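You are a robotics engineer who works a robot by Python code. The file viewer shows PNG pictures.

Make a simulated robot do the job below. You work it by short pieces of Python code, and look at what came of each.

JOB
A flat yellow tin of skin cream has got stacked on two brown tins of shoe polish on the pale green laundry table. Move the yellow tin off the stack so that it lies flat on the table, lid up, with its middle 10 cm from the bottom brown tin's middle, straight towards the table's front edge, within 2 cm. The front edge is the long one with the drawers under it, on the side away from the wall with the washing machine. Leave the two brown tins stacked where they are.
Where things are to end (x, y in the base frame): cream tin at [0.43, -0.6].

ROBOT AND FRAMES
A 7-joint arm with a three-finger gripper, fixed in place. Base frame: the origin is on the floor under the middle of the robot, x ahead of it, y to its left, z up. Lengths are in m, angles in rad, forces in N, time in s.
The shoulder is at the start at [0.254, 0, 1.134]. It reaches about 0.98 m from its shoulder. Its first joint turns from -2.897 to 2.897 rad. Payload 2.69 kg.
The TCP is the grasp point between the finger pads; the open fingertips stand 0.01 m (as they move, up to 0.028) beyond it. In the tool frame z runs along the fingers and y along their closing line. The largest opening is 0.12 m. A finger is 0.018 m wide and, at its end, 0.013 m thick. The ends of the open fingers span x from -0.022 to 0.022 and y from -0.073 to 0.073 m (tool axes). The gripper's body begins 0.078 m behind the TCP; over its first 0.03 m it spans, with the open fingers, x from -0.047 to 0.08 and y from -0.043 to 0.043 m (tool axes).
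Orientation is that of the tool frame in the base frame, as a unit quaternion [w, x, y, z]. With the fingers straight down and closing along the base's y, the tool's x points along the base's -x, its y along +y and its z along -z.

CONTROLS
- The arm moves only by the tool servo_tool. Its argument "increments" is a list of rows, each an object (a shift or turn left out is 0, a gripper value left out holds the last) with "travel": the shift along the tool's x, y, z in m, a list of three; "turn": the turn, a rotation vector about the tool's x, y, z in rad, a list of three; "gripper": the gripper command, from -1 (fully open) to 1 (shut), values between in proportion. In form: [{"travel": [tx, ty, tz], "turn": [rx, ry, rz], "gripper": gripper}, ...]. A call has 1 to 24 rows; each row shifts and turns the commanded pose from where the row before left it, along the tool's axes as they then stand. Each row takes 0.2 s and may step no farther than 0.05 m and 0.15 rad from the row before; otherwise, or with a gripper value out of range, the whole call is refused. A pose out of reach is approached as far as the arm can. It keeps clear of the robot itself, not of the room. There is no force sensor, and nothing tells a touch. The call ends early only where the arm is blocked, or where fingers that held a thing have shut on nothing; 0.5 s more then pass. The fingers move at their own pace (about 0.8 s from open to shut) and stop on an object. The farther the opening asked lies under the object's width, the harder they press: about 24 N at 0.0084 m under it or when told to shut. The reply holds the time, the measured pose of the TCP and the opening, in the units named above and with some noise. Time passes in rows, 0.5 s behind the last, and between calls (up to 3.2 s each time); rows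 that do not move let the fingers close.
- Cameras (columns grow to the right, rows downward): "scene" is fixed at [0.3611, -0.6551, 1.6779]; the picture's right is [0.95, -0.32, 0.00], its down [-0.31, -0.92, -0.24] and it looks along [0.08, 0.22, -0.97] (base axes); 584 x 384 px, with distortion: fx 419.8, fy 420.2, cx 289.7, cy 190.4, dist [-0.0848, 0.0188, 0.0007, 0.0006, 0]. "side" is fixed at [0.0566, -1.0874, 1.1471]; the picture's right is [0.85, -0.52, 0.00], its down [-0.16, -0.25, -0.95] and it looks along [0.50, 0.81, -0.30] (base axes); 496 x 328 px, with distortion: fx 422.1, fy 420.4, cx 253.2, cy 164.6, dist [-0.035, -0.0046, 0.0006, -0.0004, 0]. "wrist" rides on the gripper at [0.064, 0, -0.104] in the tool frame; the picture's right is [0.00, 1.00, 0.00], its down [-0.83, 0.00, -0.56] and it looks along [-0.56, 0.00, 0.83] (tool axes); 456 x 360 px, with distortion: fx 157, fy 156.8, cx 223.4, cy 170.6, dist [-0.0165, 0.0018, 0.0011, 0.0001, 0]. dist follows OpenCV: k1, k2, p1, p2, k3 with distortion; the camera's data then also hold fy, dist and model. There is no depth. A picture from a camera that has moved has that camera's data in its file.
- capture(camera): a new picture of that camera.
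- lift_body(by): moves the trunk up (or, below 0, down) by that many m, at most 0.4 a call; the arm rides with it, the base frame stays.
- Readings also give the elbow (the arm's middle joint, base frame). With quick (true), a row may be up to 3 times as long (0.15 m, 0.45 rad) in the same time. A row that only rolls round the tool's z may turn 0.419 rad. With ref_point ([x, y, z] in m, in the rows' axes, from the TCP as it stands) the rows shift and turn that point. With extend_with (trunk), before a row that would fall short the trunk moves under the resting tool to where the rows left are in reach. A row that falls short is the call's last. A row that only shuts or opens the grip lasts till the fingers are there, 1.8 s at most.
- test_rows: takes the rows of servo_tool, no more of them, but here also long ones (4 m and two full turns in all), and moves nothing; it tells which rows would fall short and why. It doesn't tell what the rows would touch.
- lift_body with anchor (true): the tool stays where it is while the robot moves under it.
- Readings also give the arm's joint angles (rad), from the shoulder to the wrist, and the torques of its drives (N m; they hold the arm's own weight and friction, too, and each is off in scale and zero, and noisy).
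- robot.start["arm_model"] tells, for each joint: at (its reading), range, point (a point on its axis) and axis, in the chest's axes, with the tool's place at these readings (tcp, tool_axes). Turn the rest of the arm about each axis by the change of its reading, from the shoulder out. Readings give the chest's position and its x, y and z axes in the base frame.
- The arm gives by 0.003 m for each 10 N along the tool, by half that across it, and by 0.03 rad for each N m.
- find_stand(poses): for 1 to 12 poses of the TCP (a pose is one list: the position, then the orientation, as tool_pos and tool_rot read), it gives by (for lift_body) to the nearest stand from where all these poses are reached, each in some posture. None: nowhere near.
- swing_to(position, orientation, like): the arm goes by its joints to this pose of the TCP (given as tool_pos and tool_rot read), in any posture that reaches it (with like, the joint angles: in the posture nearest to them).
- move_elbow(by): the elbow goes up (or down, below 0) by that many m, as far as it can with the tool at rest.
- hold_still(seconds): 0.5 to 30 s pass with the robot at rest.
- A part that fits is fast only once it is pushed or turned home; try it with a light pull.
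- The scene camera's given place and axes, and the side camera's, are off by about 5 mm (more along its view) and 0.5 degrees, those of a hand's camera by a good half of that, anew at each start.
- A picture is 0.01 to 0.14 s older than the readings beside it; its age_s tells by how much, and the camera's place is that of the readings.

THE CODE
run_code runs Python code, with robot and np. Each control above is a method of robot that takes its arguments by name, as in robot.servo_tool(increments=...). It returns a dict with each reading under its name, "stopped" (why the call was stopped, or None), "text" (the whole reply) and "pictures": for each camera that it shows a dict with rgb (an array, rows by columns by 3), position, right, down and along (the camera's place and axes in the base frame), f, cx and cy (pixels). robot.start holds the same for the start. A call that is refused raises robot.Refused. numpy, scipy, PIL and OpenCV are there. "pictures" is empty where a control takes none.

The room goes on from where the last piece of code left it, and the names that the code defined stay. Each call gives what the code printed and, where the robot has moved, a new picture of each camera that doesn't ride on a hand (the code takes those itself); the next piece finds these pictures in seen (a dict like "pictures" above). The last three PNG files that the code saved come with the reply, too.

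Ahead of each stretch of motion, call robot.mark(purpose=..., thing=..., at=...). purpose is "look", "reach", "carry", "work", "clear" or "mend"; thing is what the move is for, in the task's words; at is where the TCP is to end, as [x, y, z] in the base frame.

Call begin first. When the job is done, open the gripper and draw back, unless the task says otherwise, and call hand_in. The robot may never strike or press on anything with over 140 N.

Request:
begin()

```text
The code runs in /workdir/runs/start0.
time: 0.0
tool_pos: [0.6386, -0.2981, 1.0029]
tool_rot: [0.0, 0.0, 1.0, 0.0]
opening: 0.12
joint angles: [0.681, 0.482, 0.028, 1.89, -0.017, 0.77, -0.644]
joint torques: [0.36, -26.73, 0.78, -5.0, 0.09, -0.08, -0.07]
elbow: [0.4203, -0.1341, 1.4662]
trunk travel left (down, up): [-0.431, 0.155]
chest position: [0.2539, 0.0004, 1.1322]
chest axes: [[1.0, 0.0, -0.0008], [0.0, 1.0, 0.0004], [0.0008, -0.0004, 1.0]]
at 0 s; pictures: scene, side
```

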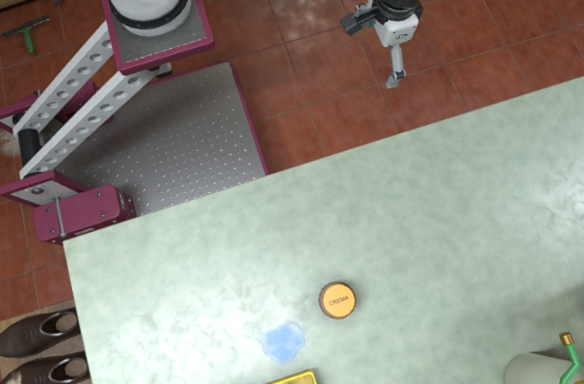

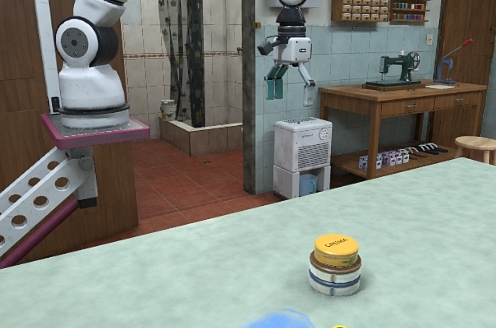

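```python
import cv2, json
from PIL import Image
S=robot.start
for k,v in S.items():
    if k!='pictures': print(k,v)
P=S['pictures']
for c in P:
    print(c,{k:v for k,v in P[c].items() if k!='rgb'})
def crop(rgb,box,s,name):
    im=Image.fromarray(rgb.astype(np.uint8)).crop(box)
    im=im.resize((im.width*s,im.height*s),Image.BICUBIC); im.save(name)
crop(P['scene']['rgb'],(305,268,369,332),14,'a.png')
crop(P['side']['rgb'],(295,222,375,302),11,'b.png')
crop(P['side']['rgb'],(0,0,496,328),2,'c.png')
```

```text
stopped None
text time: 0.0
tool_pos: [0.6386, -0.2981, 1.0029]
tool_rot: [0.0, 0.0, 1.0, 0.0]
opening: 0.12
joint angles: [0.681, 0.482, 0.028, 1.89, -0.017, 0.77, -0.644]
joint torques: [0.36, -26.73, 0.78, -5.0, 0.09, -0.08, -0.07]
elbow: [0.4203, -0.1341, 1.4662]
trunk travel left (down, up): [-0.431, 0.155]
chest position: [0.2539, 0.0004, 1.1322]
chest axes: [[1.0, 0.0, -0.0008], [0.0, 1.0, 0.0004], [0.0008, -0.0004, 1.0]]
time 0.0
tool_pos [0.6386, -0.2981, 1.0029]
tool_rot [0.0, 0.0, 1.0, 0.0]
opening 0.12
joint angles [0.681, 0.482, 0.028, 1.89, -0.017, 0.77, -0.644]
joint torques [0.36, -26.73, 0.78, -5.0, 0.09, -0.08, -0.07]
elbow [0.4203, -0.1341, 1.4662]
trunk travel left (down, up) [-0.431, 0.155]
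chest position [0.2539, 0.0004, 1.1322]
chest axes [[1.0, 0.0, -0.0008], [0.0, 1.0, 0.0004], [0.0008, -0.0004, 1.0]]
arm_model {'at': [0.68138, 0.48101, 0.0274, 1.89106, -0.01815, 0.76969, -0.6442], 'range': [[-2.86234, 2.86234], [-1.46608, 2.05949], [-2.56563, 2.56563], [0.03491, 2.56563], [-2.86234, 2.86234], [-2.00713, 2.00713], [-3.00197, 3.00197]], 'point': [[-0.0008, 0.0004, -0.1564], [-0.0009, 0.0004, 0.0014], [0.0413, -0.0338, 0.1058], [0.167, -0.1344, 0.3315], [0.2507, -0.1981, 0.2784], [0.3824, -0.297, 0.1088], [0.3825, -0.297, 0.0388]], 'axis': [[0.0008, -0.0004, -1.0], [0.6299, 0.7767, 0.0002], [0.3587, -0.2911, 0.8869], [0.6108, 0.7917, 0.0128], [0.557, -0.4181, -0.7175], [0.6005, 0.7996, 0.0002], [0.0008, -0.0004, -1.0]], 'slides': [False, False, False, False, False, False, False], 'tcp': [0.3826, -0.2971, -0.1266], 'tool_axes': [[-1.0, -0.0001, -0.0008], [-0.0001, 1.0, -0.0004], [0.0008, -0.0004, -1.0]]}
scene {'position': array([ 0.3611, -0.6551,  1.6779]), 'right': array([ 0.9481, -0.3181,  0.    ]), 'down': array([-0.309 , -0.9211, -0.2367]), 'along': array([ 0.0753,  0.2244, -0.9716]), 'f': 419.8, 'cx': 289.7, 'cy': 190.4, 'fy': 420.2, 'dist': array([-0.0848,  0.0188,  0.0007,  0.0006,  0.    ]), 'model': 'radial', 'age_s': 0.096}
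wrist {'position': array([ 0.5756, -0.2973,  1.1076]), 'right': array([-5.2e-03,  1.0e+00, -6.0e-04]), 'down': array([0.8309, 0.0046, 0.5564]), 'along': array([ 0.5564,  0.0023, -0.8309]), 'f': 157.0, 'cx': 223.4, 'cy': 170.6, 'fy': 156.8, 'dist': array([-0.0165,  0.0018,  0.0011,  0.0001,  0.    ]), 'model': 'radial', 'age_s': 0.028}
side {'position': array([ 0.0566, -1.0874,  1.1471]), 'right': array([ 0.8528, -0.5222,  0.    ]), 'down': array([-0.1557, -0.2543, -0.9545]), 'along': array([ 0.4984,  0.814 , -0.2982]), 'f': 422.1, 'cx': 253.2, 'cy': 164.6, 'fy': 420.4, 'dist': array([-0.035 , -0.0046,  0.0006, -0.0004,  0.    ]), 'model': 'radial', 'age_s': 0.085}
at 0 s; pictures: a.png, b.png, c.png
```

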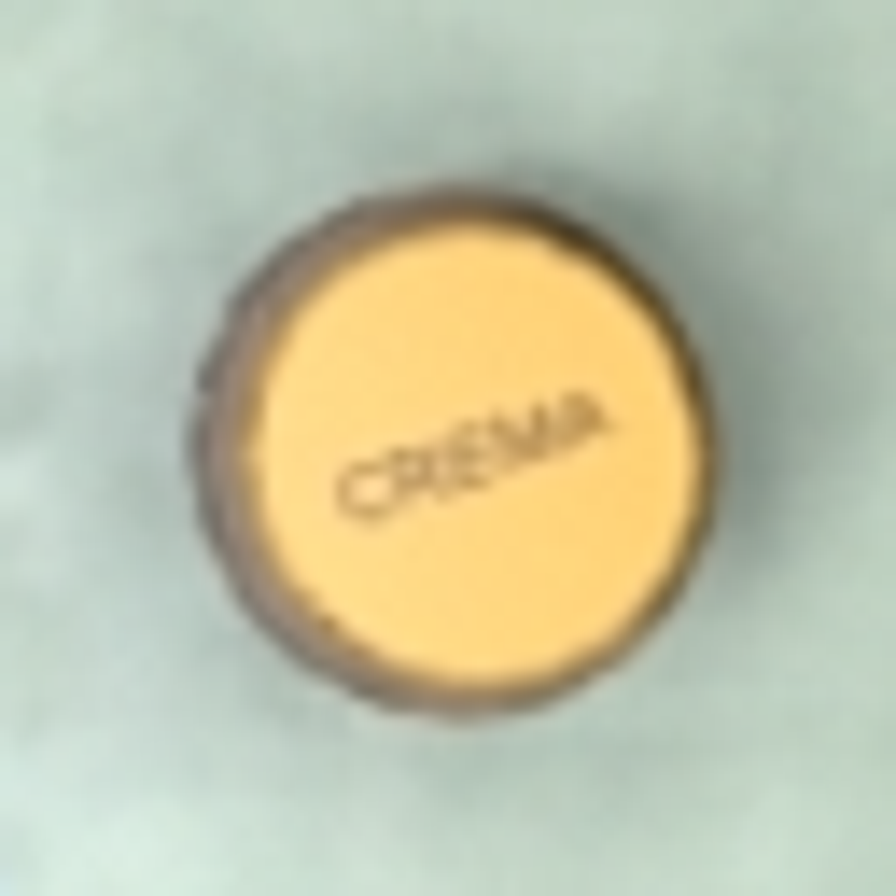

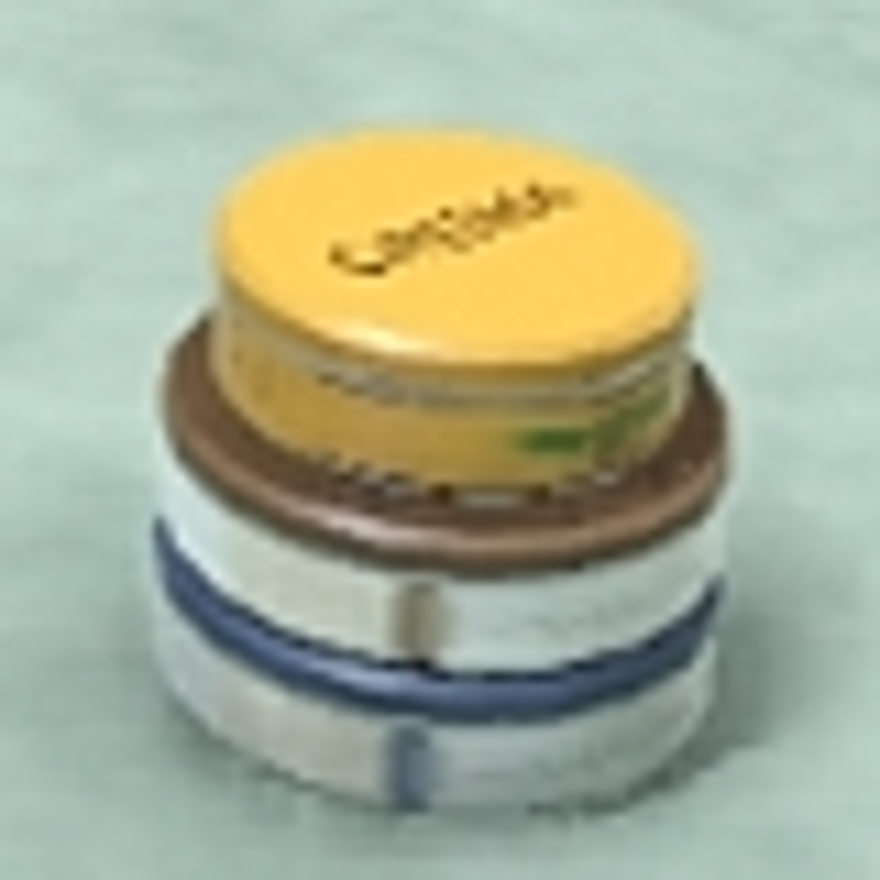

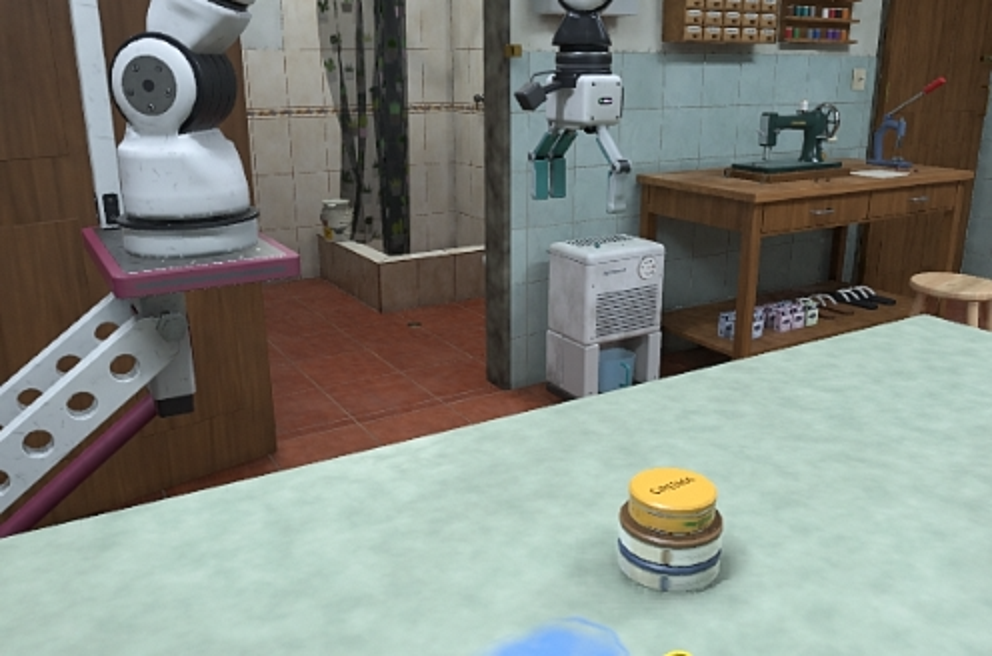

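```python
from scipy.optimize import least_squares
from scipy.spatial.transform import Rotation as Rot
def KD(c): return np.array([[c['f'],0,c['cx']],[0,c['fy'],c['cy']],[0,0,1.]]),np.array(c['dist'],float)
def RM(c): return np.array([c['right'],c['down'],c['along']],float)
def ray(c,u,v):
    K,D=KD(c); x=cv2.undistortPoints(np.array([[[u,v]]],float),K,D)[0,0]
    d=RM(c).T@np.array([x[0],x[1],1.]); return d/np.linalg.norm(d)
def proj(c,p):
    K,D=KD(c); q=(np.atleast_2d(p)-c['position'])@RM(c).T
    return cv2.projectPoints(q,np.zeros(3),np.zeros(3),K,D)[0][:,0]
def onz(c,u,v,z):
    d=ray(c,u,v); return c['position']+d*(z-c['position'][2])/d[2]
def tri(obs):
    A=np.zeros((3,3));b=np.zeros(3)
    for c,u,v in obs:
        d=ray(c,u,v);M=np.eye(3)-np.outer(d,d);A+=M;b+=M@c['position']
    p=np.linalg.solve(A,b)
    return p,[proj(c,p)[0]-[u,v] for c,u,v in obs]
sc,sd,wr=P['scene'],P['side'],P['wrist']
a=(305+480/14-.5,268+455/14-.5); b=(295+458/11-.5,222+243/11-.5)
p,r=tri([(sc,*a),(sd,*b)]);print(p,r)
print('dia',np.linalg.norm(onz(sc,305+255/14,300,p[2])-onz(sc,305+703/14,300,p[2])))
print(proj(wr,p))
crop(wr['rgb'],(0,0,456,360),2,'a.png')
crop(sc['rgb'],(0,0,584,384),2,'b.png')
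```

```text
[ 0.44058702 -0.69496847  0.86248413] [array([-2.52685921, -1.02302643]), array([ 3.64517407, -0.08238971])]
dia 0.060642572014911994
[[-313.75198125 -165.71509159]]
at 0 s; pictures: a.png, b.png
```

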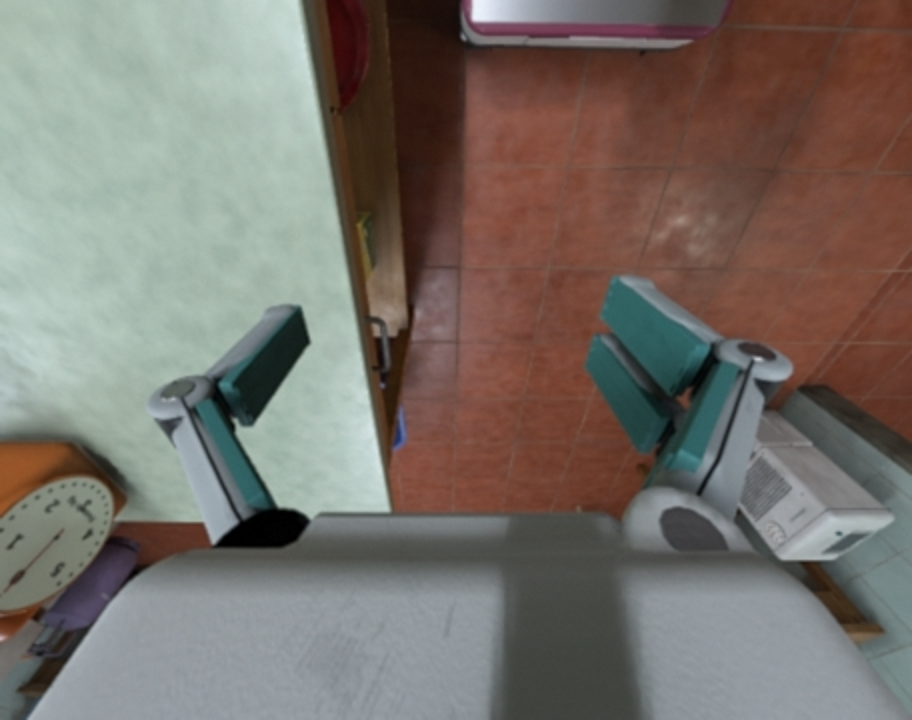

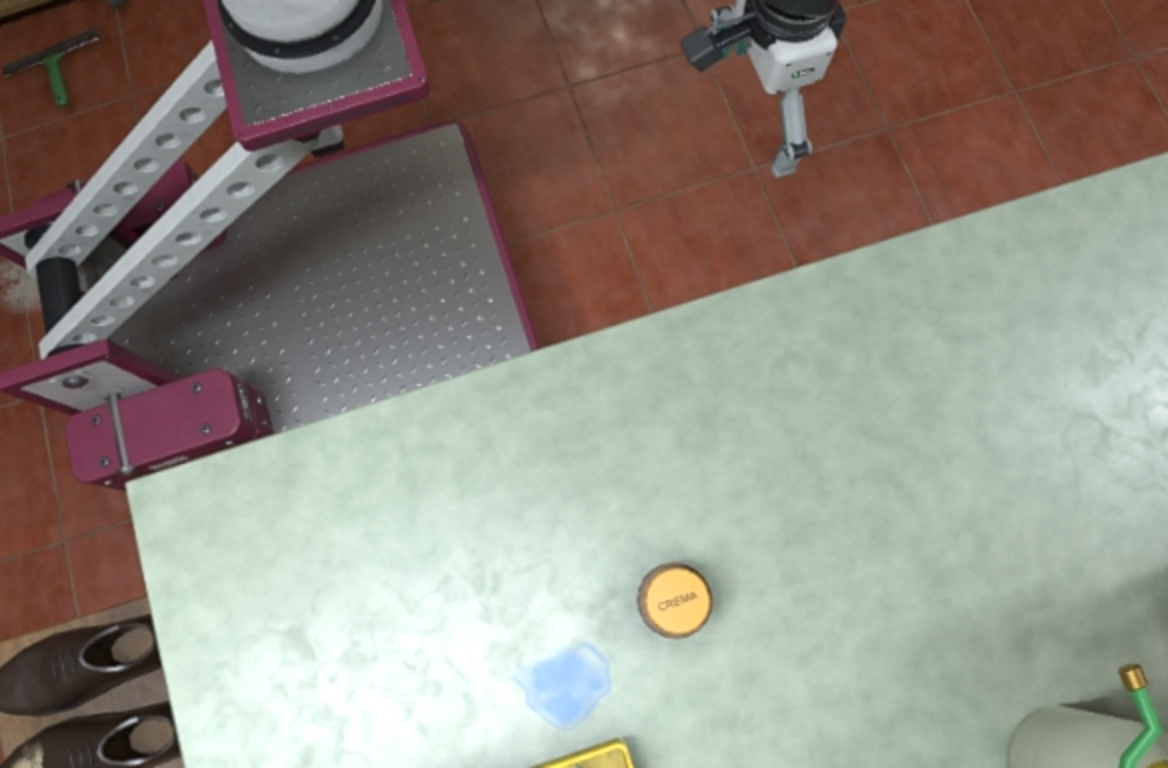

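```python
from scipy.ndimage import map_coordinates, gaussian_filter
def edge_pts(rgb,p0,p1,n=30,w=5,fn=lambda im:im[...,1]):
    g=gaussian_filter(fn(rgb.astype(float)),0.6)
    p0=np.array(p0,float);p1=np.array(p1,float);t=(p1-p0)/np.linalg.norm(p1-p0);nn=np.array([-t[1],t[0]])
    out=[]
    s=np.arange(-w,w+.01,.1)
    for a in np.linspace(0,1,n):
        q=p0+(p1-p0)*a
        pr=map_coordinates(g,[q[1]+s*nn[1],q[0]+s*nn[0]],order=3,mode='nearest')
        d=np.abs(np.gradient(pr));out.append(q+nn*s[np.argmax(d)])
    return np.array(out)
E={'scene':edge_pts(sc['rgb'],(140,216),(578,79)),'side':edge_pts(sd['rgb'],(5,268),(450,160),fn=lambda im:im[...,1]-im[...,0]*.5),'wrist':edge_pts(wr['rgb'],(151,4),(193,250))}
N={}
for k in E:
    R_=np.array([ray(P[k],*q) for q in E[k]]);n=np.linalg.svd(R_)[2][-1];N[k]=n
    print(k,np.round(R_@n*P[k]['f'],1))
for z in (0.78,0.79,0.80,0.81,0.82):
    print(z)
    for k in E:
        Q=np.array([onz(P[k],*q,z) for q in E[k]]);m=np.polyfit(Q[:,0],Q[:,1],1);print('  ',k,np.round(np.degrees(np.arctan(m[0])),2),np.round(np.polyval(m,0.5),4))
# side-view heights
def s2(u,v): return (295+u/11-.5,222+v/11-.5)
th=np.linspace(0,2*np.pi,721)
def circ(x,y,z,r): return np.c_[x+r*np.cos(th),y+r*np.sin(th),z+0*th]
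c0=onz(sd,*b,0.8625);print(c0)
im=np.array(Image.fromarray(sd['rgb']).crop((295,222,375,302)).resize((880,880),Image.BICUBIC))
for z,r in [(0.8625,.029),(0.842,.030),(0.839,0.0365),(0.820,.0365),(0.799,.0365)]:
    q=proj(sd,circ(c0[0],c0[1],z,r));q=(q+.5-[295,222])*11
    cv2.polylines(im,[q.astype(np.int32)],True,(255,0,0),1)
Image.fromarray(im).save('a.png')
```

```text
scene [ 0.1 -0.1 -0.2 -0.3 -0.6 -0.5 -0.4  1.6 -0.2  0.3  0.2  0.1  0.1  0.1
  0.2  0.2  0.1  0.1  0.  -0.  -0.  -0.2 -0.1 -0.  -0.1 -0.1 -0.  -0.1
 -0.1 -0.2]
side [-0.   0.1  0.   0.   0.2 -0.1 -0.  -0.  -0.3 -0.1  0.1  0.2 -0.1 -0.1
 -0.  -0.1 -0.   0.1  0.2 -0.1 -0.1  0.1  0.2 -0.1 -0.1 -0.   0.1  0.2
 -0.2 -0. ]
wrist [ 0.  -0.1 -0.3 -0.1  0.1  0.   0.  -0.  -0.1  0.1  0.   0.   0.   0.3
  0.1  0.1  0.   0.1  0.1 -0.   0.  -0.1  0.  -0.1 -0.1 -0.1 -0.   0.
  0.   0. ]
0.78
   scene -0.15 -0.3992
   side 0.19 -0.3568
   wrist -0.18 -0.4053
0.79
   scene -0.15 -0.402
   side 0.19 -0.3767
   wrist -0.18 -0.402
0.8
   scene -0.15 -0.4049
   side 0.19 -0.3966
   wrist -0.18 -0.3987
0.81
   scene -0.15 -0.4077
   side 0.19 -0.4164
   wrist -0.18 -0.3954
0.82
   scene -0.15 -0.4106
   side 0.19 -0.4363
   wrist -0.18 -0.3921
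[ 0.43595402 -0.69248706  0.8625    ]
at 0 s; pictures: a.png
```

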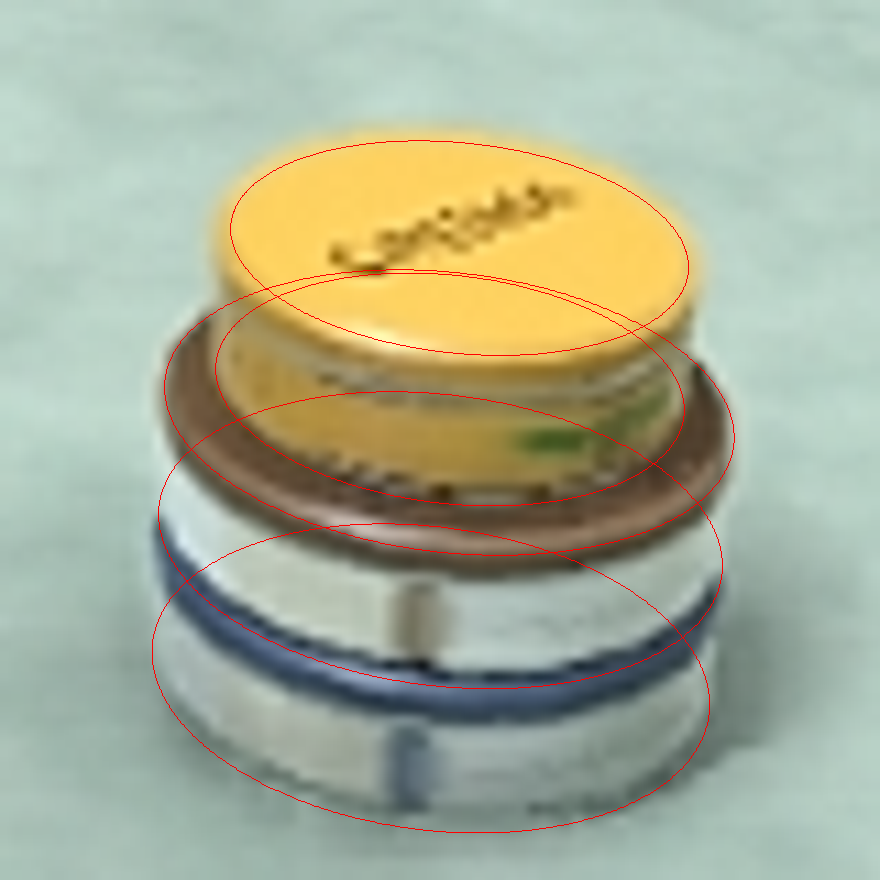

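```python
def q2R(q): return Rot.from_quat([q[1],q[2],q[3],q[0]])
def g_of(w): return float(1-2*w/0.12)
def rows_from(p0,R0,poses):
    rows=[];p=np.array(p0,float);R=R0
    for pp,RR,g in poses:
        row={'travel':R.inv().apply(np.array(pp)-p).tolist(),'turn':(R.inv()*RR).as_rotvec().tolist()}
        if g is not None: row['gripper']=float(g)
        rows.append(row);p=np.array(pp,float);R=RR
    return rows
def ease(n,k=3):
    v=np.minimum(1,np.minimum(np.arange(1,n+1),np.arange(n,0,-1))/k);return np.cumsum(v)/v.sum()
p0=np.array(S['tool_pos']);R0=q2R(S['tool_rot'])
RG=Rot.from_rotvec([0,0,-np.pi/2])*R0
print(RG.as_matrix())
pre=np.array([0.436,-0.697,0.930])
poses=[(p0+(pre-p0)*np.array([s,s,s**2]),Rot.from_rotvec([0,0,-np.pi/2*s])*R0,g_of(0.12-0.034*s)) for s in ease(14)]
rows1=rows_from(p0,R0,poses)
print([ (round(np.linalg.norm(r['travel']),3),round(np.linalg.norm(r['turn']),3)) for r in rows1])
print(robot.test_rows(increments=rows1)['text'])
```

```text
[[-2.22044605e-16  1.00000000e+00  0.00000000e+00]
 [ 1.00000000e+00  2.22044605e-16  0.00000000e+00]
 [ 0.00000000e+00  0.00000000e+00 -1.00000000e+00]]
[(np.float64(0.012), np.float64(0.044)), (np.float64(0.025), np.float64(0.087)), (np.float64(0.037), np.float64(0.131)), (np.float64(0.037), np.float64(0.131)), (np.float64(0.037), np.float64(0.131)), (np.float64(0.038), np.float64(0.131)), (np.float64(0.038), np.float64(0.131)), (np.float64(0.038), np.float64(0.131)), (np.float64(0.038), np.float64(0.131)), (np.float64(0.038), np.float64(0.131)), (np.float64(0.039), np.float64(0.131)), (np.float64(0.039), np.float64(0.131)), (np.float64(0.026), np.float64(0.087)), (np.float64(0.013), np.float64(0.044))]
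every row is in reach
at 0 s; pictures: scene, side
```

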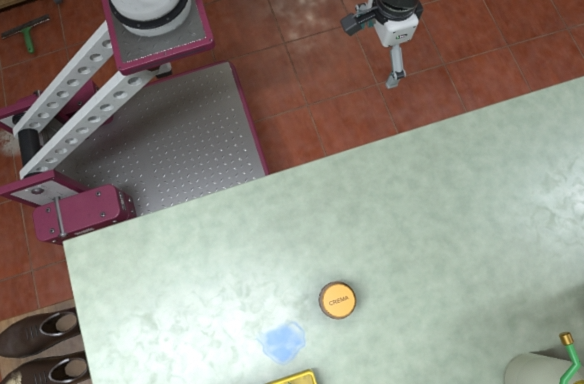

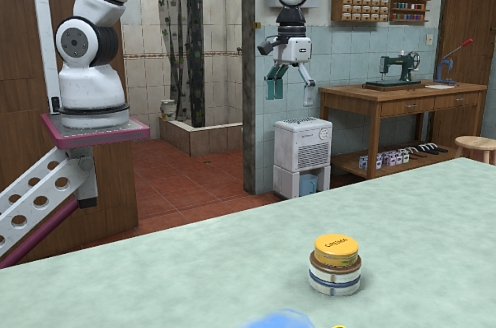

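```python
robot.mark(purpose="reach",thing="yellow tin of skin cream",at=[0.436,-0.697,0.872])
r1=robot.servo_tool(increments=rows1);print(r1['text'])
c1=robot.capture(camera='wrist');w1=c1['pictures']['wrist'];print({k:v for k,v in w1.items() if k!='rgb'})
s1=robot.capture(camera='side')['pictures']['side']
crop(w1['rgb'],(110,60,340,270),4,'a.png')
crop(s1['rgb'],(270,130,410,305),6,'b.png')
```

```text
time: 4.1
tool_pos: [0.4353, -0.6965, 0.9324]
tool_rot: [0.001, 0.708, 0.707, 0.0]
opening: 0.0854
joint angles: [1.204, 1.192, -0.339, 0.738, 0.332, 1.246, 0.131]
joint torques: [0.62, -40.76, -1.16, -6.03, 0.13, -0.1, -0.1]
elbow: [0.3769, -0.3554, 1.2432]
joints allow a turn about the tool's z of: [2.967, -3.316]
trunk travel left (down, up): [-0.431, 0.155]
chest position: [0.2552, -0.0017, 1.1321]
chest axes: [[1.0, 0.0, -0.0006], [0.0, 1.0, 0.0012], [0.0006, -0.0012, 1.0]]
{'position': array([ 0.4344, -0.6311,  1.035 ]), 'right': array([ 1.0e+00,  2.9e-03, -4.0e-04]), 'down': array([ 0.0027, -0.8305,  0.557 ]), 'along': array([ 0.0012, -0.557 , -0.8305]), 'f': 157.0, 'cx': 223.4, 'cy': 170.6, 'fy': 156.8, 'dist': array([-0.0165,  0.0018,  0.0011,  0.0001,  0.    ]), 'model': 'radial', 'age_s': 0.033}
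at 4 s; pictures: scene, side, a.png, b.png
```

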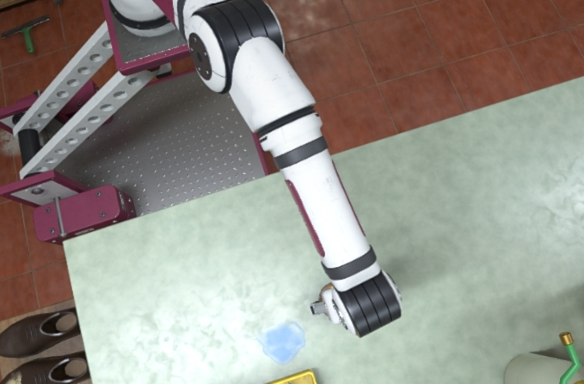

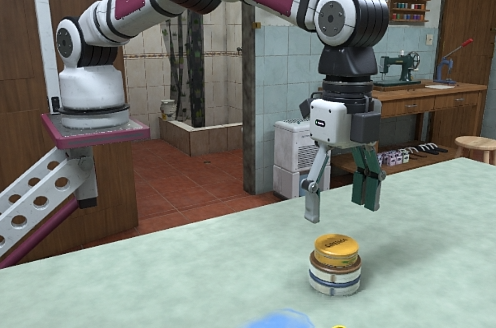

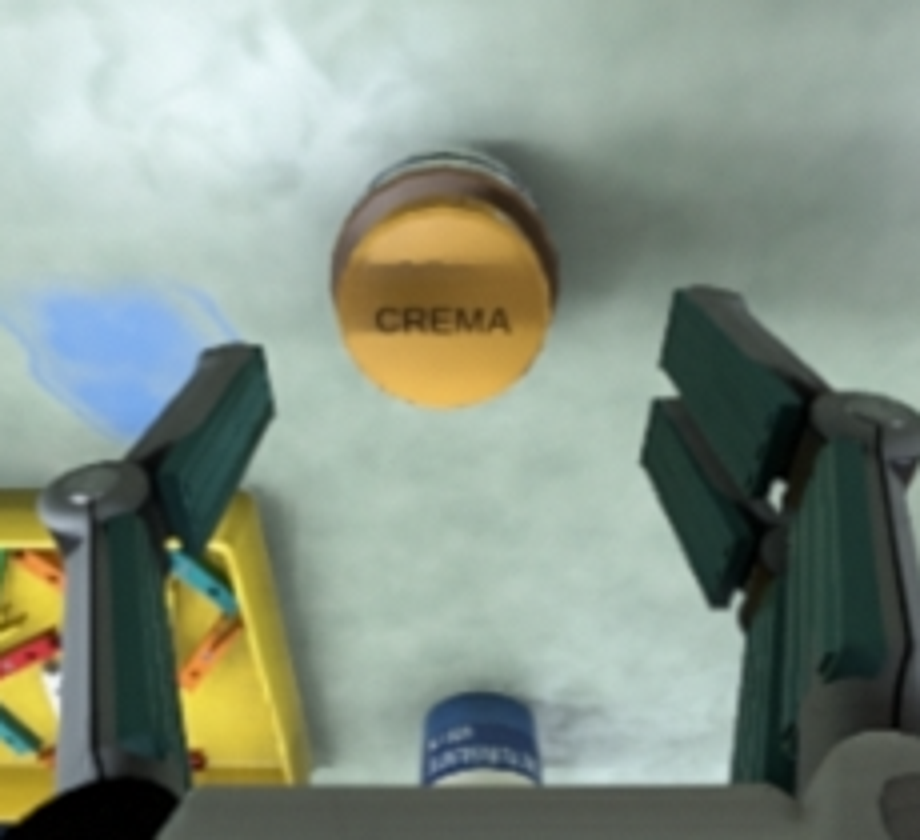

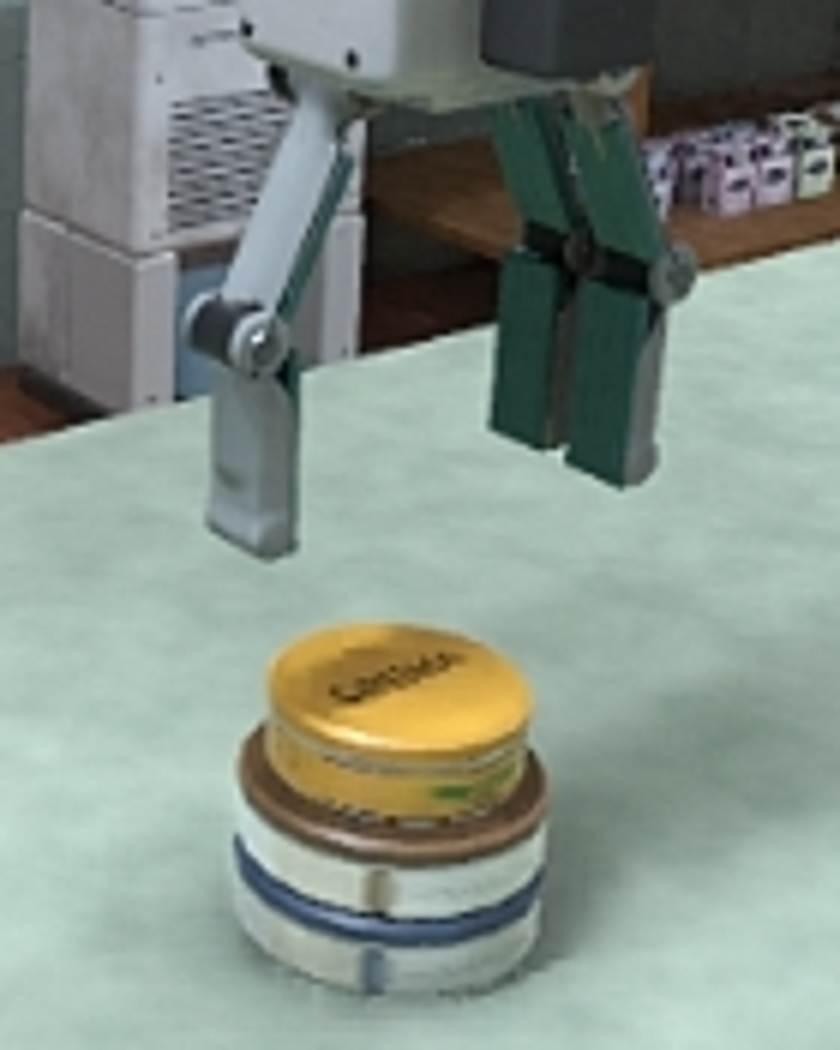

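```python
def avg(cam,n=6):
    L=[robot.capture(camera=cam) for i in range(n)]
    c=dict(L[-1]['pictures'][cam]);c['rgb']=np.mean([l['pictures'][cam]['rgb'] for l in L],0).astype(np.uint8)
    for k in ('position','right','down','along'): c[k]=np.mean([l['pictures'][cam][k] for l in L],0)
    return c,L
print(c1['text'])
crop(w1['rgb'],(185,90,260,170),12,'a.png')
crop(w1['rgb'],(150,120,305,190),8,'b.png')
crop(wr['rgb'],(125,130,335,195),6,'c.png')
```

```text
taken
at 4 s; pictures: a.png, b.png, c.png
```

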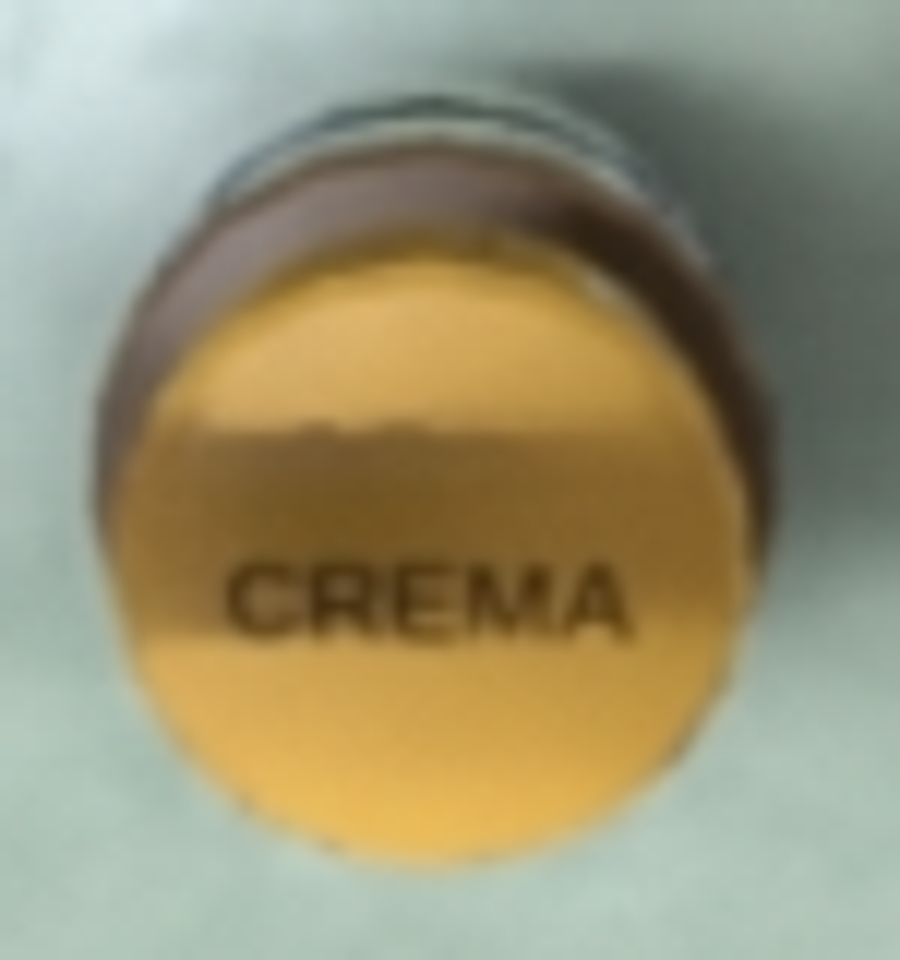

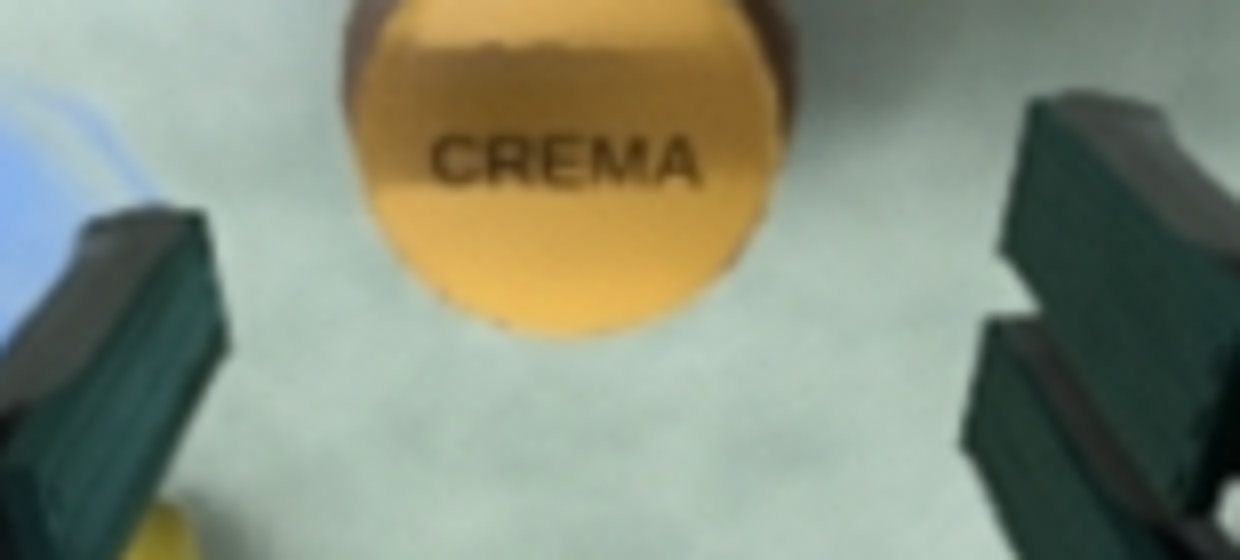

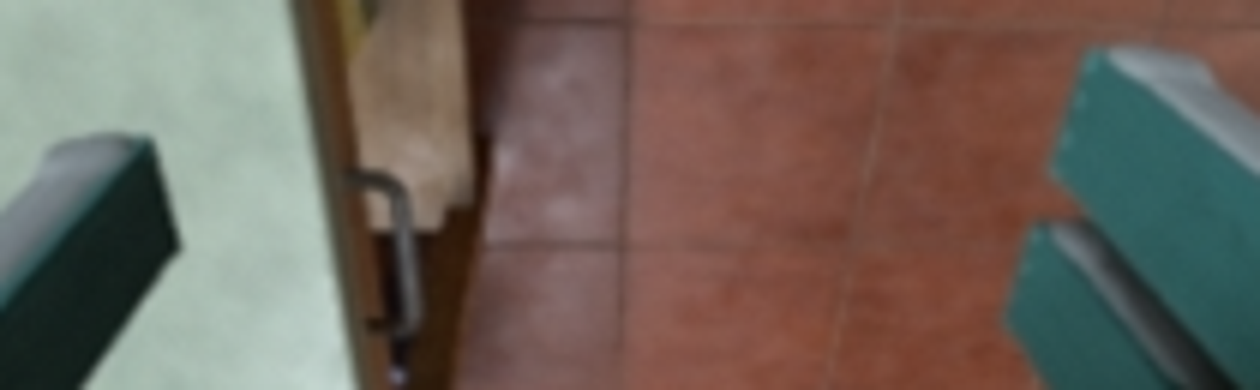

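```python
def cv_(pts,o,s): return np.array(pts,float)/s+np.array(o)-.5
f0=cv_([(151,137),(182,247),(1089,48),(1050,170),(1032,225),(1003,322)],(125,130),6)
f1=cv_([(203,210),(231,347),(1030,99),(997,250),(985,317),(960,444)],(150,120),8)
fs=cv_([(489,428),(546,452),(564,461),(622,489),(299,549)],(270,130),6)
def tips(w,e,a=0.009,b=0.013): return np.array([[a,-w/2,e],[-a,-w/2,e],[b+a,w/2,e],[b-a,w/2,e],[-b+a,w/2,e],[-b-a,w/2,e]])
p1=np.array(r1['tool_pos']);R1=q2R(r1['tool_rot'])
# wrist camera in the tool frame
def intool(c,p,R):
    d=dict(c);d['position']=R.inv().apply(c['position']-p)
    for k in('right','down','along'): d[k]=R.inv().apply(c[k])
    return d
for c,p_,R_,f,w in((wr,p0,R0,f0,.12),(w1,p1,R1,f1,.0854)):
    t=intool(c,p_,R_);print(t['position'])
    for q,sg in zip(f,[-1,-1,1,1,1,1]):
        d=ray(t,*q);print('  ',np.round(t['position']+d*(sg*w/2-t['position'][1])/d[1],4))
def adj(c,x):
    d=dict(c);M=RM(c);d['position']=c['position']+M.T@x[:3];M2=Rot.from_rotvec(x[3:6]).as_matrix()@M
    d['right'],d['down'],d['along']=M2;return d
rimw=cv_([(110,540),(135,680),(240,810),(430,872),(600,828),(685,755),(752,560),(700,385),(560,255),(430,225),(280,265),(160,390)],(185,90),12)
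rims=cv_([(213,235),(260,165),(340,132),(430,123),(540,140),(640,182),(703,265),(640,350),(500,374),(350,352),(260,305)],(295,222),11)
rimc=cv_([(247,450),(300,292),(470,218),(640,290),(704,460),(640,615),(480,688),(320,620)],(305,268),14)
brw=cv_([(88,490),(160,265),(300,160),(430,135),(570,160),(715,285),(782,490)],(185,90),12)
brs=cv_([(160,390),(240,495),(350,545),(490,566),(640,535),(734,440)],(295,222),11)
bots=cv_([(165,700),(250,765),(410,812),(600,800),(690,750)],(295,222),11)
def dcirc(c,pts,x,y,z,r):
    return np.array([np.min(np.linalg.norm(proj(c,circ(x,y,z,r))-q,axis=1)) for q in pts]) if 0 else np.array([cv2.pointPolygonTest(proj(c,circ(x,y,z,r)).astype(np.float32),tuple(map(float,q)),True) for q in pts])
def dcirc(c,pts,x,y,z,r):
    C=proj(c,circ(x,y,z,r));out=[]
    for q in pts:
        i=np.argmin(np.linalg.norm(C[:-1]-q,axis=1));t=C[i+1]-C[i];t/=np.linalg.norm(t);d=q-C[i];out.append(t[0]*d[1]-t[1]*d[0])
    return np.array(out)
def res(x):
    xw,xs,xc=x[:6],x[6:12],x[12:18];e1,tx,ty,tz,tr,bx,by,bz,br,zt,ye,me=x[18:]
    W0,W1,Sd,Sc=adj(wr,xw),adj(w1,xw),adj(sd,xs),adj(sc,xc)
    o=[xw[:3]/.002,xw[3:]/.004,xs[:3]/[.004,.004,.007],xs[3:]/.007,xc[:3]/[.004,.004,.007],xc[3:]/.007]
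    o.append((proj(W0,p0+R0.apply(tips(.12,.01)))-f0).ravel()/.8)
    T=p1+R1.apply(tips(.0854,e1))
    o.append((proj(W1,T)-f1).ravel()/.8)
    o.append((proj(Sd,T[[2,3,4,5,1]])-fs).ravel()/.6)
    o+= [dcirc(W1,rimw,tx,ty,tz,tr)/.5,dcirc(Sd,rims,tx,ty,tz,tr)/.5,dcirc(Sc,rimc,tx,ty,tz,tr)/.5]
    o+= [dcirc(W1,brw,bx,by,bz,br)/.5,dcirc(Sd,brs,bx,by,bz,br)/.5,dcirc(Sd,bots,bx,by,zt,br-.001)/1.]
    for c,k in((Sc,'scene'),(Sd,'side'),(W0,'wrist')):
        Q=np.array([onz(c,*q,zt) for q in E[k][[1,10,20,26]]]);o.append((Q[:,1]-ye-me*(Q[:,0]-.5))/.002)
    return np.concatenate(o)
x0=np.r_[np.zeros(18),.02,.435,-.697,.86,.03,.435,-.697,.838,.0365,.8,-.4,0]
sol=least_squares(res,x0,x_scale=0.001);X=sol.x
sig=np.sqrt(np.diag(np.linalg.inv(sol.jac.T@sol.jac)))
print(np.round(X[:18].reshape(3,6),4))
for n,v,s in zip('e1,tx,ty,tz,tr,bx,by,bz,br,zt,ye,me'.split(','),X[18:],sig[18:]): print(n,round(v,4),round(s,4))
print(np.round(sol.fun,1))
```

```text
[ 0.063   0.0008 -0.1047]
   [ 0.0033 -0.06    0.0112]
   [-0.015  -0.06    0.0112]
   [0.0209 0.06   0.0013]
   [0.0041 0.06   0.0015]
   [-0.0044  0.06    0.0018]
   [-0.0208  0.06    0.0014]
[ 0.06525368 -0.00084725 -0.10269357]
   [ 0.0078 -0.0427  0.0215]
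   [-0.0101 -0.0427  0.0226]
   [0.022  0.0427 0.0179]
   [0.0049 0.0427 0.0186]
   [-0.0031  0.0427  0.0181]
   [-0.0201  0.0427  0.0178]
[[-0.0014 -0.004   0.0027 -0.0017  0.002   0.    ]
 [ 0.0011  0.004  -0.0092  0.0035  0.0048 -0.0026]
 [-0.0051  0.0012 -0.0094  0.0032  0.0119  0.0002]]
e1 0.0275 0.0007
tx 0.4295 0.0003
ty -0.6989 0.0004
tz 0.8581 0.0009
tr 0.0318 0.0002
bx 0.4292 0.0004
by -0.6994 0.0005
bz 0.8343 0.001
br 0.0368 0.0003
zt 0.7951 0.0013
ye -0.4018 0.0012
me -0.0026 0.0042
[-0.7 -2.   1.3 -0.4  0.5  0.   0.3  1.  -1.3  0.5  0.7 -0.4 -1.3  0.3
 -1.3  0.5  1.7  0.  -2.3 -1.1 -1.9 -0.2 -0.6 -1.3 -0.6 -0.1 -0.1 -1.
 -0.6  0.1  3.2  0.2  2.6  0.9 -0.2  0.2  0.1  1.  -0.   0.3 -0.1  0.4
  0.4 -0.2 -1.  -0.2  0.7  0.3  0.2 -0.3  1.4  0.5 -1.1 -0.2  0.9  1.3
  0.7 -0.2 -2.  -1.6  1.3  2.2  1.1 -1.6 -1.2 -0.6  0.9  1.5  1.1  0.5
 -0.6  1.1  1.2  1.  -0.1 -0.6 -0.  -0.6 -0.1 -0.3 -0.6 -0.1 -0.6  0.5
 -0.2 -0.1 -0.2  0.4 -0.7  0.7  0.1 -0.4  0.4  0.8 -0.6  0.   0.5 -0.5
 -1.  -0.7  0.2 -0.2  0.1 -0.2 -0.2  0.1 -0.2 -0.6 -0.1  0.3  0.5  0.3
  0.2]
at 4 s; pictures: none, as the robot has not moved
```

```python
wa,L=avg('wrist',6)
for l in L: print(l['pictures']['wrist']['position'],l['pictures']['wrist']['along'],l['pictures']['wrist']['right'],[k for k in l])
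camT=dict(wr);camT['position']=np.array([.064,0,-.104]);a_=np.arcsin(.5567)
camT['right']=np.array([0,1.,0]);camT['down']=np.array([-np.cos(a_),0,-np.sin(a_)]);camT['along']=np.array([-np.sin(a_),0,np.cos(a_)])
def toworld(c,p,R):
    d=dict(c);d['position']=p+R.apply(c['position'])
    for k in('right','down','along'): d[k]=R.apply(c[k])
    return d
print('tcp from cam',wa['position']-R1.apply(camT['position']),wr['position']-R0.apply(camT['position']))
p1m=(p1+wa['position']-R1.apply(camT['position']))/2
def res(x):
    xw,xs,xc=x[:6],x[6:12],x[12:18];e1,tx,ty,tz,tr,bx,by,bz,br,zt,ye,me,wA,wB,e0,fa,fb=x[18:]
    CT=adj(camT,xw)
    W0,W1,Sd,Sc=toworld(CT,p0,R0),toworld(CT,p1m,R1),adj(sd,xs),adj(sc,xc)
    o=[xw[:3]/.003,xw[3:]/.005,xs[:3]/[.004,.004,.007],xs[3:]/.007,xc[:3]/[.004,.004,.007],xc[3:]/.007,[(wA-.12)/.0005,(wB-.0857)/.0005,(e0-.01)/.0007,(fa-.009)/.0005,(fb-.013)/.0005]]
    o.append((proj(CT,tips(wA,e0,fa,fb))-f0).ravel()/.5)
    T=tips(wB,e1,fa,fb)
    o.append((proj(CT,T)-f1).ravel()/.5)
    o.append((proj(Sd,(p1m+R1.apply(T))[[2,3,4,5,1]])-fs).ravel()/.6)
    o+= [dcirc(W1,rimw,tx,ty,tz,tr)/.5,dcirc(Sd,rims,tx,ty,tz,tr)/.5,dcirc(Sc,rimc,tx,ty,tz,tr)/.5]
    o+= [dcirc(W1,brw,bx,by,bz,br)/.5,dcirc(Sd,brs,bx,by,bz,br)/.5,dcirc(Sd,bots,bx,by,zt,br-.001)/1.]
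    for c,k in((Sc,'scene'),(Sd,'side'),(W0,'wrist')):
        Q=np.array([onz(c,*q,zt) for q in E[k][[1,10,20,26]]]);o.append((Q[:,1]-ye-me*(Q[:,0]-.5))/.002)
    return np.concatenate(o)
x0=np.r_[np.zeros(18),.02,.435,-.697,.86,.03,.435,-.697,.838,.0365,.8,-.4,0,.12,.0857,.01,.009,.013]
sol=least_squares(res,x0,x_scale=0.001);X=sol.x
sig=np.sqrt(np.diag(np.linalg.inv(sol.jac.T@sol.jac)))
print(p1m);print(np.round(X[:18].reshape(3,6),4))
for n,v,s in zip('e1,tx,ty,tz,tr,bx,by,bz,br,zt,ye,me,wA,wB,e0,fa,fb'.split(','),X[18:],sig[18:]): print(n,round(v,4),round(s,4))
print(np.round(sol.fun,1))
CT=adj(camT,X[:6]);Sd=adj(sd,X[6:12]);Sc=adj(sc,X[12:18])
tx,ty=X[19:21]
# heights of the front-most rim points in the side picture
dd=Sd['position'][:2]-[tx,ty];dd/=np.linalg.norm(dd)
for name,v,r in(('yellow top',356,.029),('yellow bottom',505,.030),('brown top edge',535,.034),('brown bottom',672,.035),('lowest bottom',815,.035)):
    zs=np.arange(.78,.88,.0001);q=proj(Sd,np.c_[np.tile([tx,ty]+dd*r,(len(zs),1)),zs]);i=np.argmin(abs((q[:,1]+.5-222)*11-v));print(name,round(zs[i],4),(q[i,0]+.5-295)*11)
```

```text
[ 0.4344 -0.6311  1.035 ] [ 0.0012 -0.557  -0.8305] [ 1.0e+00  2.9e-03 -4.0e-04] ['stopped', 'text', 'taken', 'pictures']
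[ 0.4344 -0.6311  1.035 ] [ 0.0012 -0.557  -0.8305] [ 1.0e+00  2.9e-03 -4.0e-04] ['stopped', 'text', 'taken', 'pictures']
[ 0.4344 -0.6311  1.035 ] [ 0.0012 -0.557  -0.8305] [ 1.0e+00  2.9e-03 -4.0e-04] ['stopped', 'text', 'taken', 'pictures']
[ 0.4344 -0.6311  1.035 ] [ 0.0012 -0.557  -0.8305] [ 1.0e+00  2.9e-03 -4.0e-04] ['stopped', 'text', 'taken', 'pictures']
[ 0.4344 -0.6311  1.035 ] [ 0.0012 -0.557  -0.8305] [ 1.0e+00  2.9e-03 -4.0e-04] ['stopped', 'text', 'taken', 'pictures']
[ 0.4344 -0.6311  1.035 ] [ 0.0012 -0.557  -0.8305] [ 1.0e+00  2.9e-03 -4.0e-04] ['stopped', 'text', 'taken', 'pictures']
tcp from cam [ 0.43445637 -0.69524697  0.9310906 ] [ 0.6396 -0.2973  1.0036]
[ 0.43487818 -0.69587349  0.9317453 ]
[[-0.001  -0.0026  0.0014 -0.0054  0.0032  0.0047]
 [ 0.0005  0.0013 -0.0053  0.0023  0.0026 -0.0015]
 [-0.0049  0.0015 -0.0094  0.0025  0.0117  0.0018]]
e1 0.0226 0.0008
tx 0.43 0.0003
ty -0.6985 0.0004
tz 0.8626 0.001
tr 0.0315 0.0002
bx 0.4296 0.0004
by -0.6991 0.0005
bz 0.8389 0.0012
br 0.0364 0.0003
zt 0.7997 0.0015
ye -0.4027 0.0012
me -0.0008 0.0043
wA 0.1201 0.0004
wB 0.086 0.0004
e0 0.0099 0.0007
fa 0.0087 0.0001
fb 0.0129 0.0002
[-0.3 -0.9  0.5 -1.1  0.6  0.9  0.1  0.3 -0.8  0.3  0.4 -0.2 -1.2  0.4
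 -1.3  0.4  1.7  0.3  0.2  0.6 -0.1 -0.5 -0.1  0.1  0.   0.1 -0.1 -0.7
  0.1 -0.1  0.4  0.5 -0.4  0.2  0.1  0.7 -0.1 -0.   0.5 -0.3 -0.6  0.3
  0.2 -0.1  0.2 -0.1  0.   0.3 -0.2 -1.3 -0.4  0.7  0.3 -0.2 -0.5 -0.
  0.5 -1.3 -0.3  0.8  1.2  0.7 -0.2 -1.9 -1.6  1.1  1.9  0.8 -1.9 -0.7
 -0.3  1.1  1.7  1.2  0.5 -0.9  1.   1.2  1.2  0.2 -0.5  0.2 -0.3  0.
 -0.2 -0.4 -0.  -0.4  0.4 -0.3 -0.3 -0.3  0.3 -0.6  0.8  0.6 -0.2  0.5
  0.8 -0.8  0.   0.6 -0.6 -1.2 -0.9  0.2 -0.2  0.1 -0.3 -0.3 -0.1 -0.2
 -0.6 -0.   0.7  0.7  0.4 -0. ]
yellow top 0.8624 448.8704793592941
yellow bottom 0.8421 438.89705395860113
brown top edge 0.8403 436.9032954146356
brown bottom 0.8214 427.65526713934935
lowest bottom 0.8007 417.9875411112336
at 4 s; pictures: none, as the robot has not moved
```

```python
grasp=np.array([0.430,-0.6985,0.874])
robot.mark(purpose="reach",thing="yellow tin of skin cream",at=grasp.tolist())
poses=[]
for s in ease(5,2):
    sl=min(1,s*1.6)
    poses.append((p1m+(grasp-p1m)*np.array([sl,sl,s]),RG,g_of(0.086-0.008*s)))
for w in (0.070,0.062,0.054): poses.append((grasp,RG,g_of(w)))
r2=robot.servo_tool(increments=rows_from(p1m,RG,poses));print(r2['text'])
w2=robot.capture(camera='wrist')['pictures']['wrist'];s2_=robot.capture(camera='side')['pictures']['side']
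print(w2['position']-RG.apply(camT['position']))
crop(w2['rgb'],(140,80,310,240),5,'a.png')
crop(s2_['rgb'],(290,200,390,302),9,'b.png')
```

```text
time: 7.0
tool_pos: [0.4308, -0.699, 0.8743]
tool_rot: [-0.001, 0.707, 0.707, 0.002]
opening: 0.0608
joint angles: [1.22, 1.283, -0.323, 0.714, 0.339, 1.183, 0.122]
joint torques: [0.29, -41.85, -1.23, -5.68, 0.04, -0.14, -0.1]
elbow: [0.3744, -0.3686, 1.2097]
joints allow a turn about the tool's z of: [2.967, -3.316]
trunk travel left (down, up): [-0.431, 0.155]
chest position: [0.2553, -0.0017, 1.1321]
chest axes: [[1.0, 0.0, -0.0006], [0.0, 1.0, 0.0013], [0.0006, -0.0013, 1.0]]
[ 0.4286 -0.6986  0.8736]
at 7 s; pictures: scene, side, a.png, b.png
```

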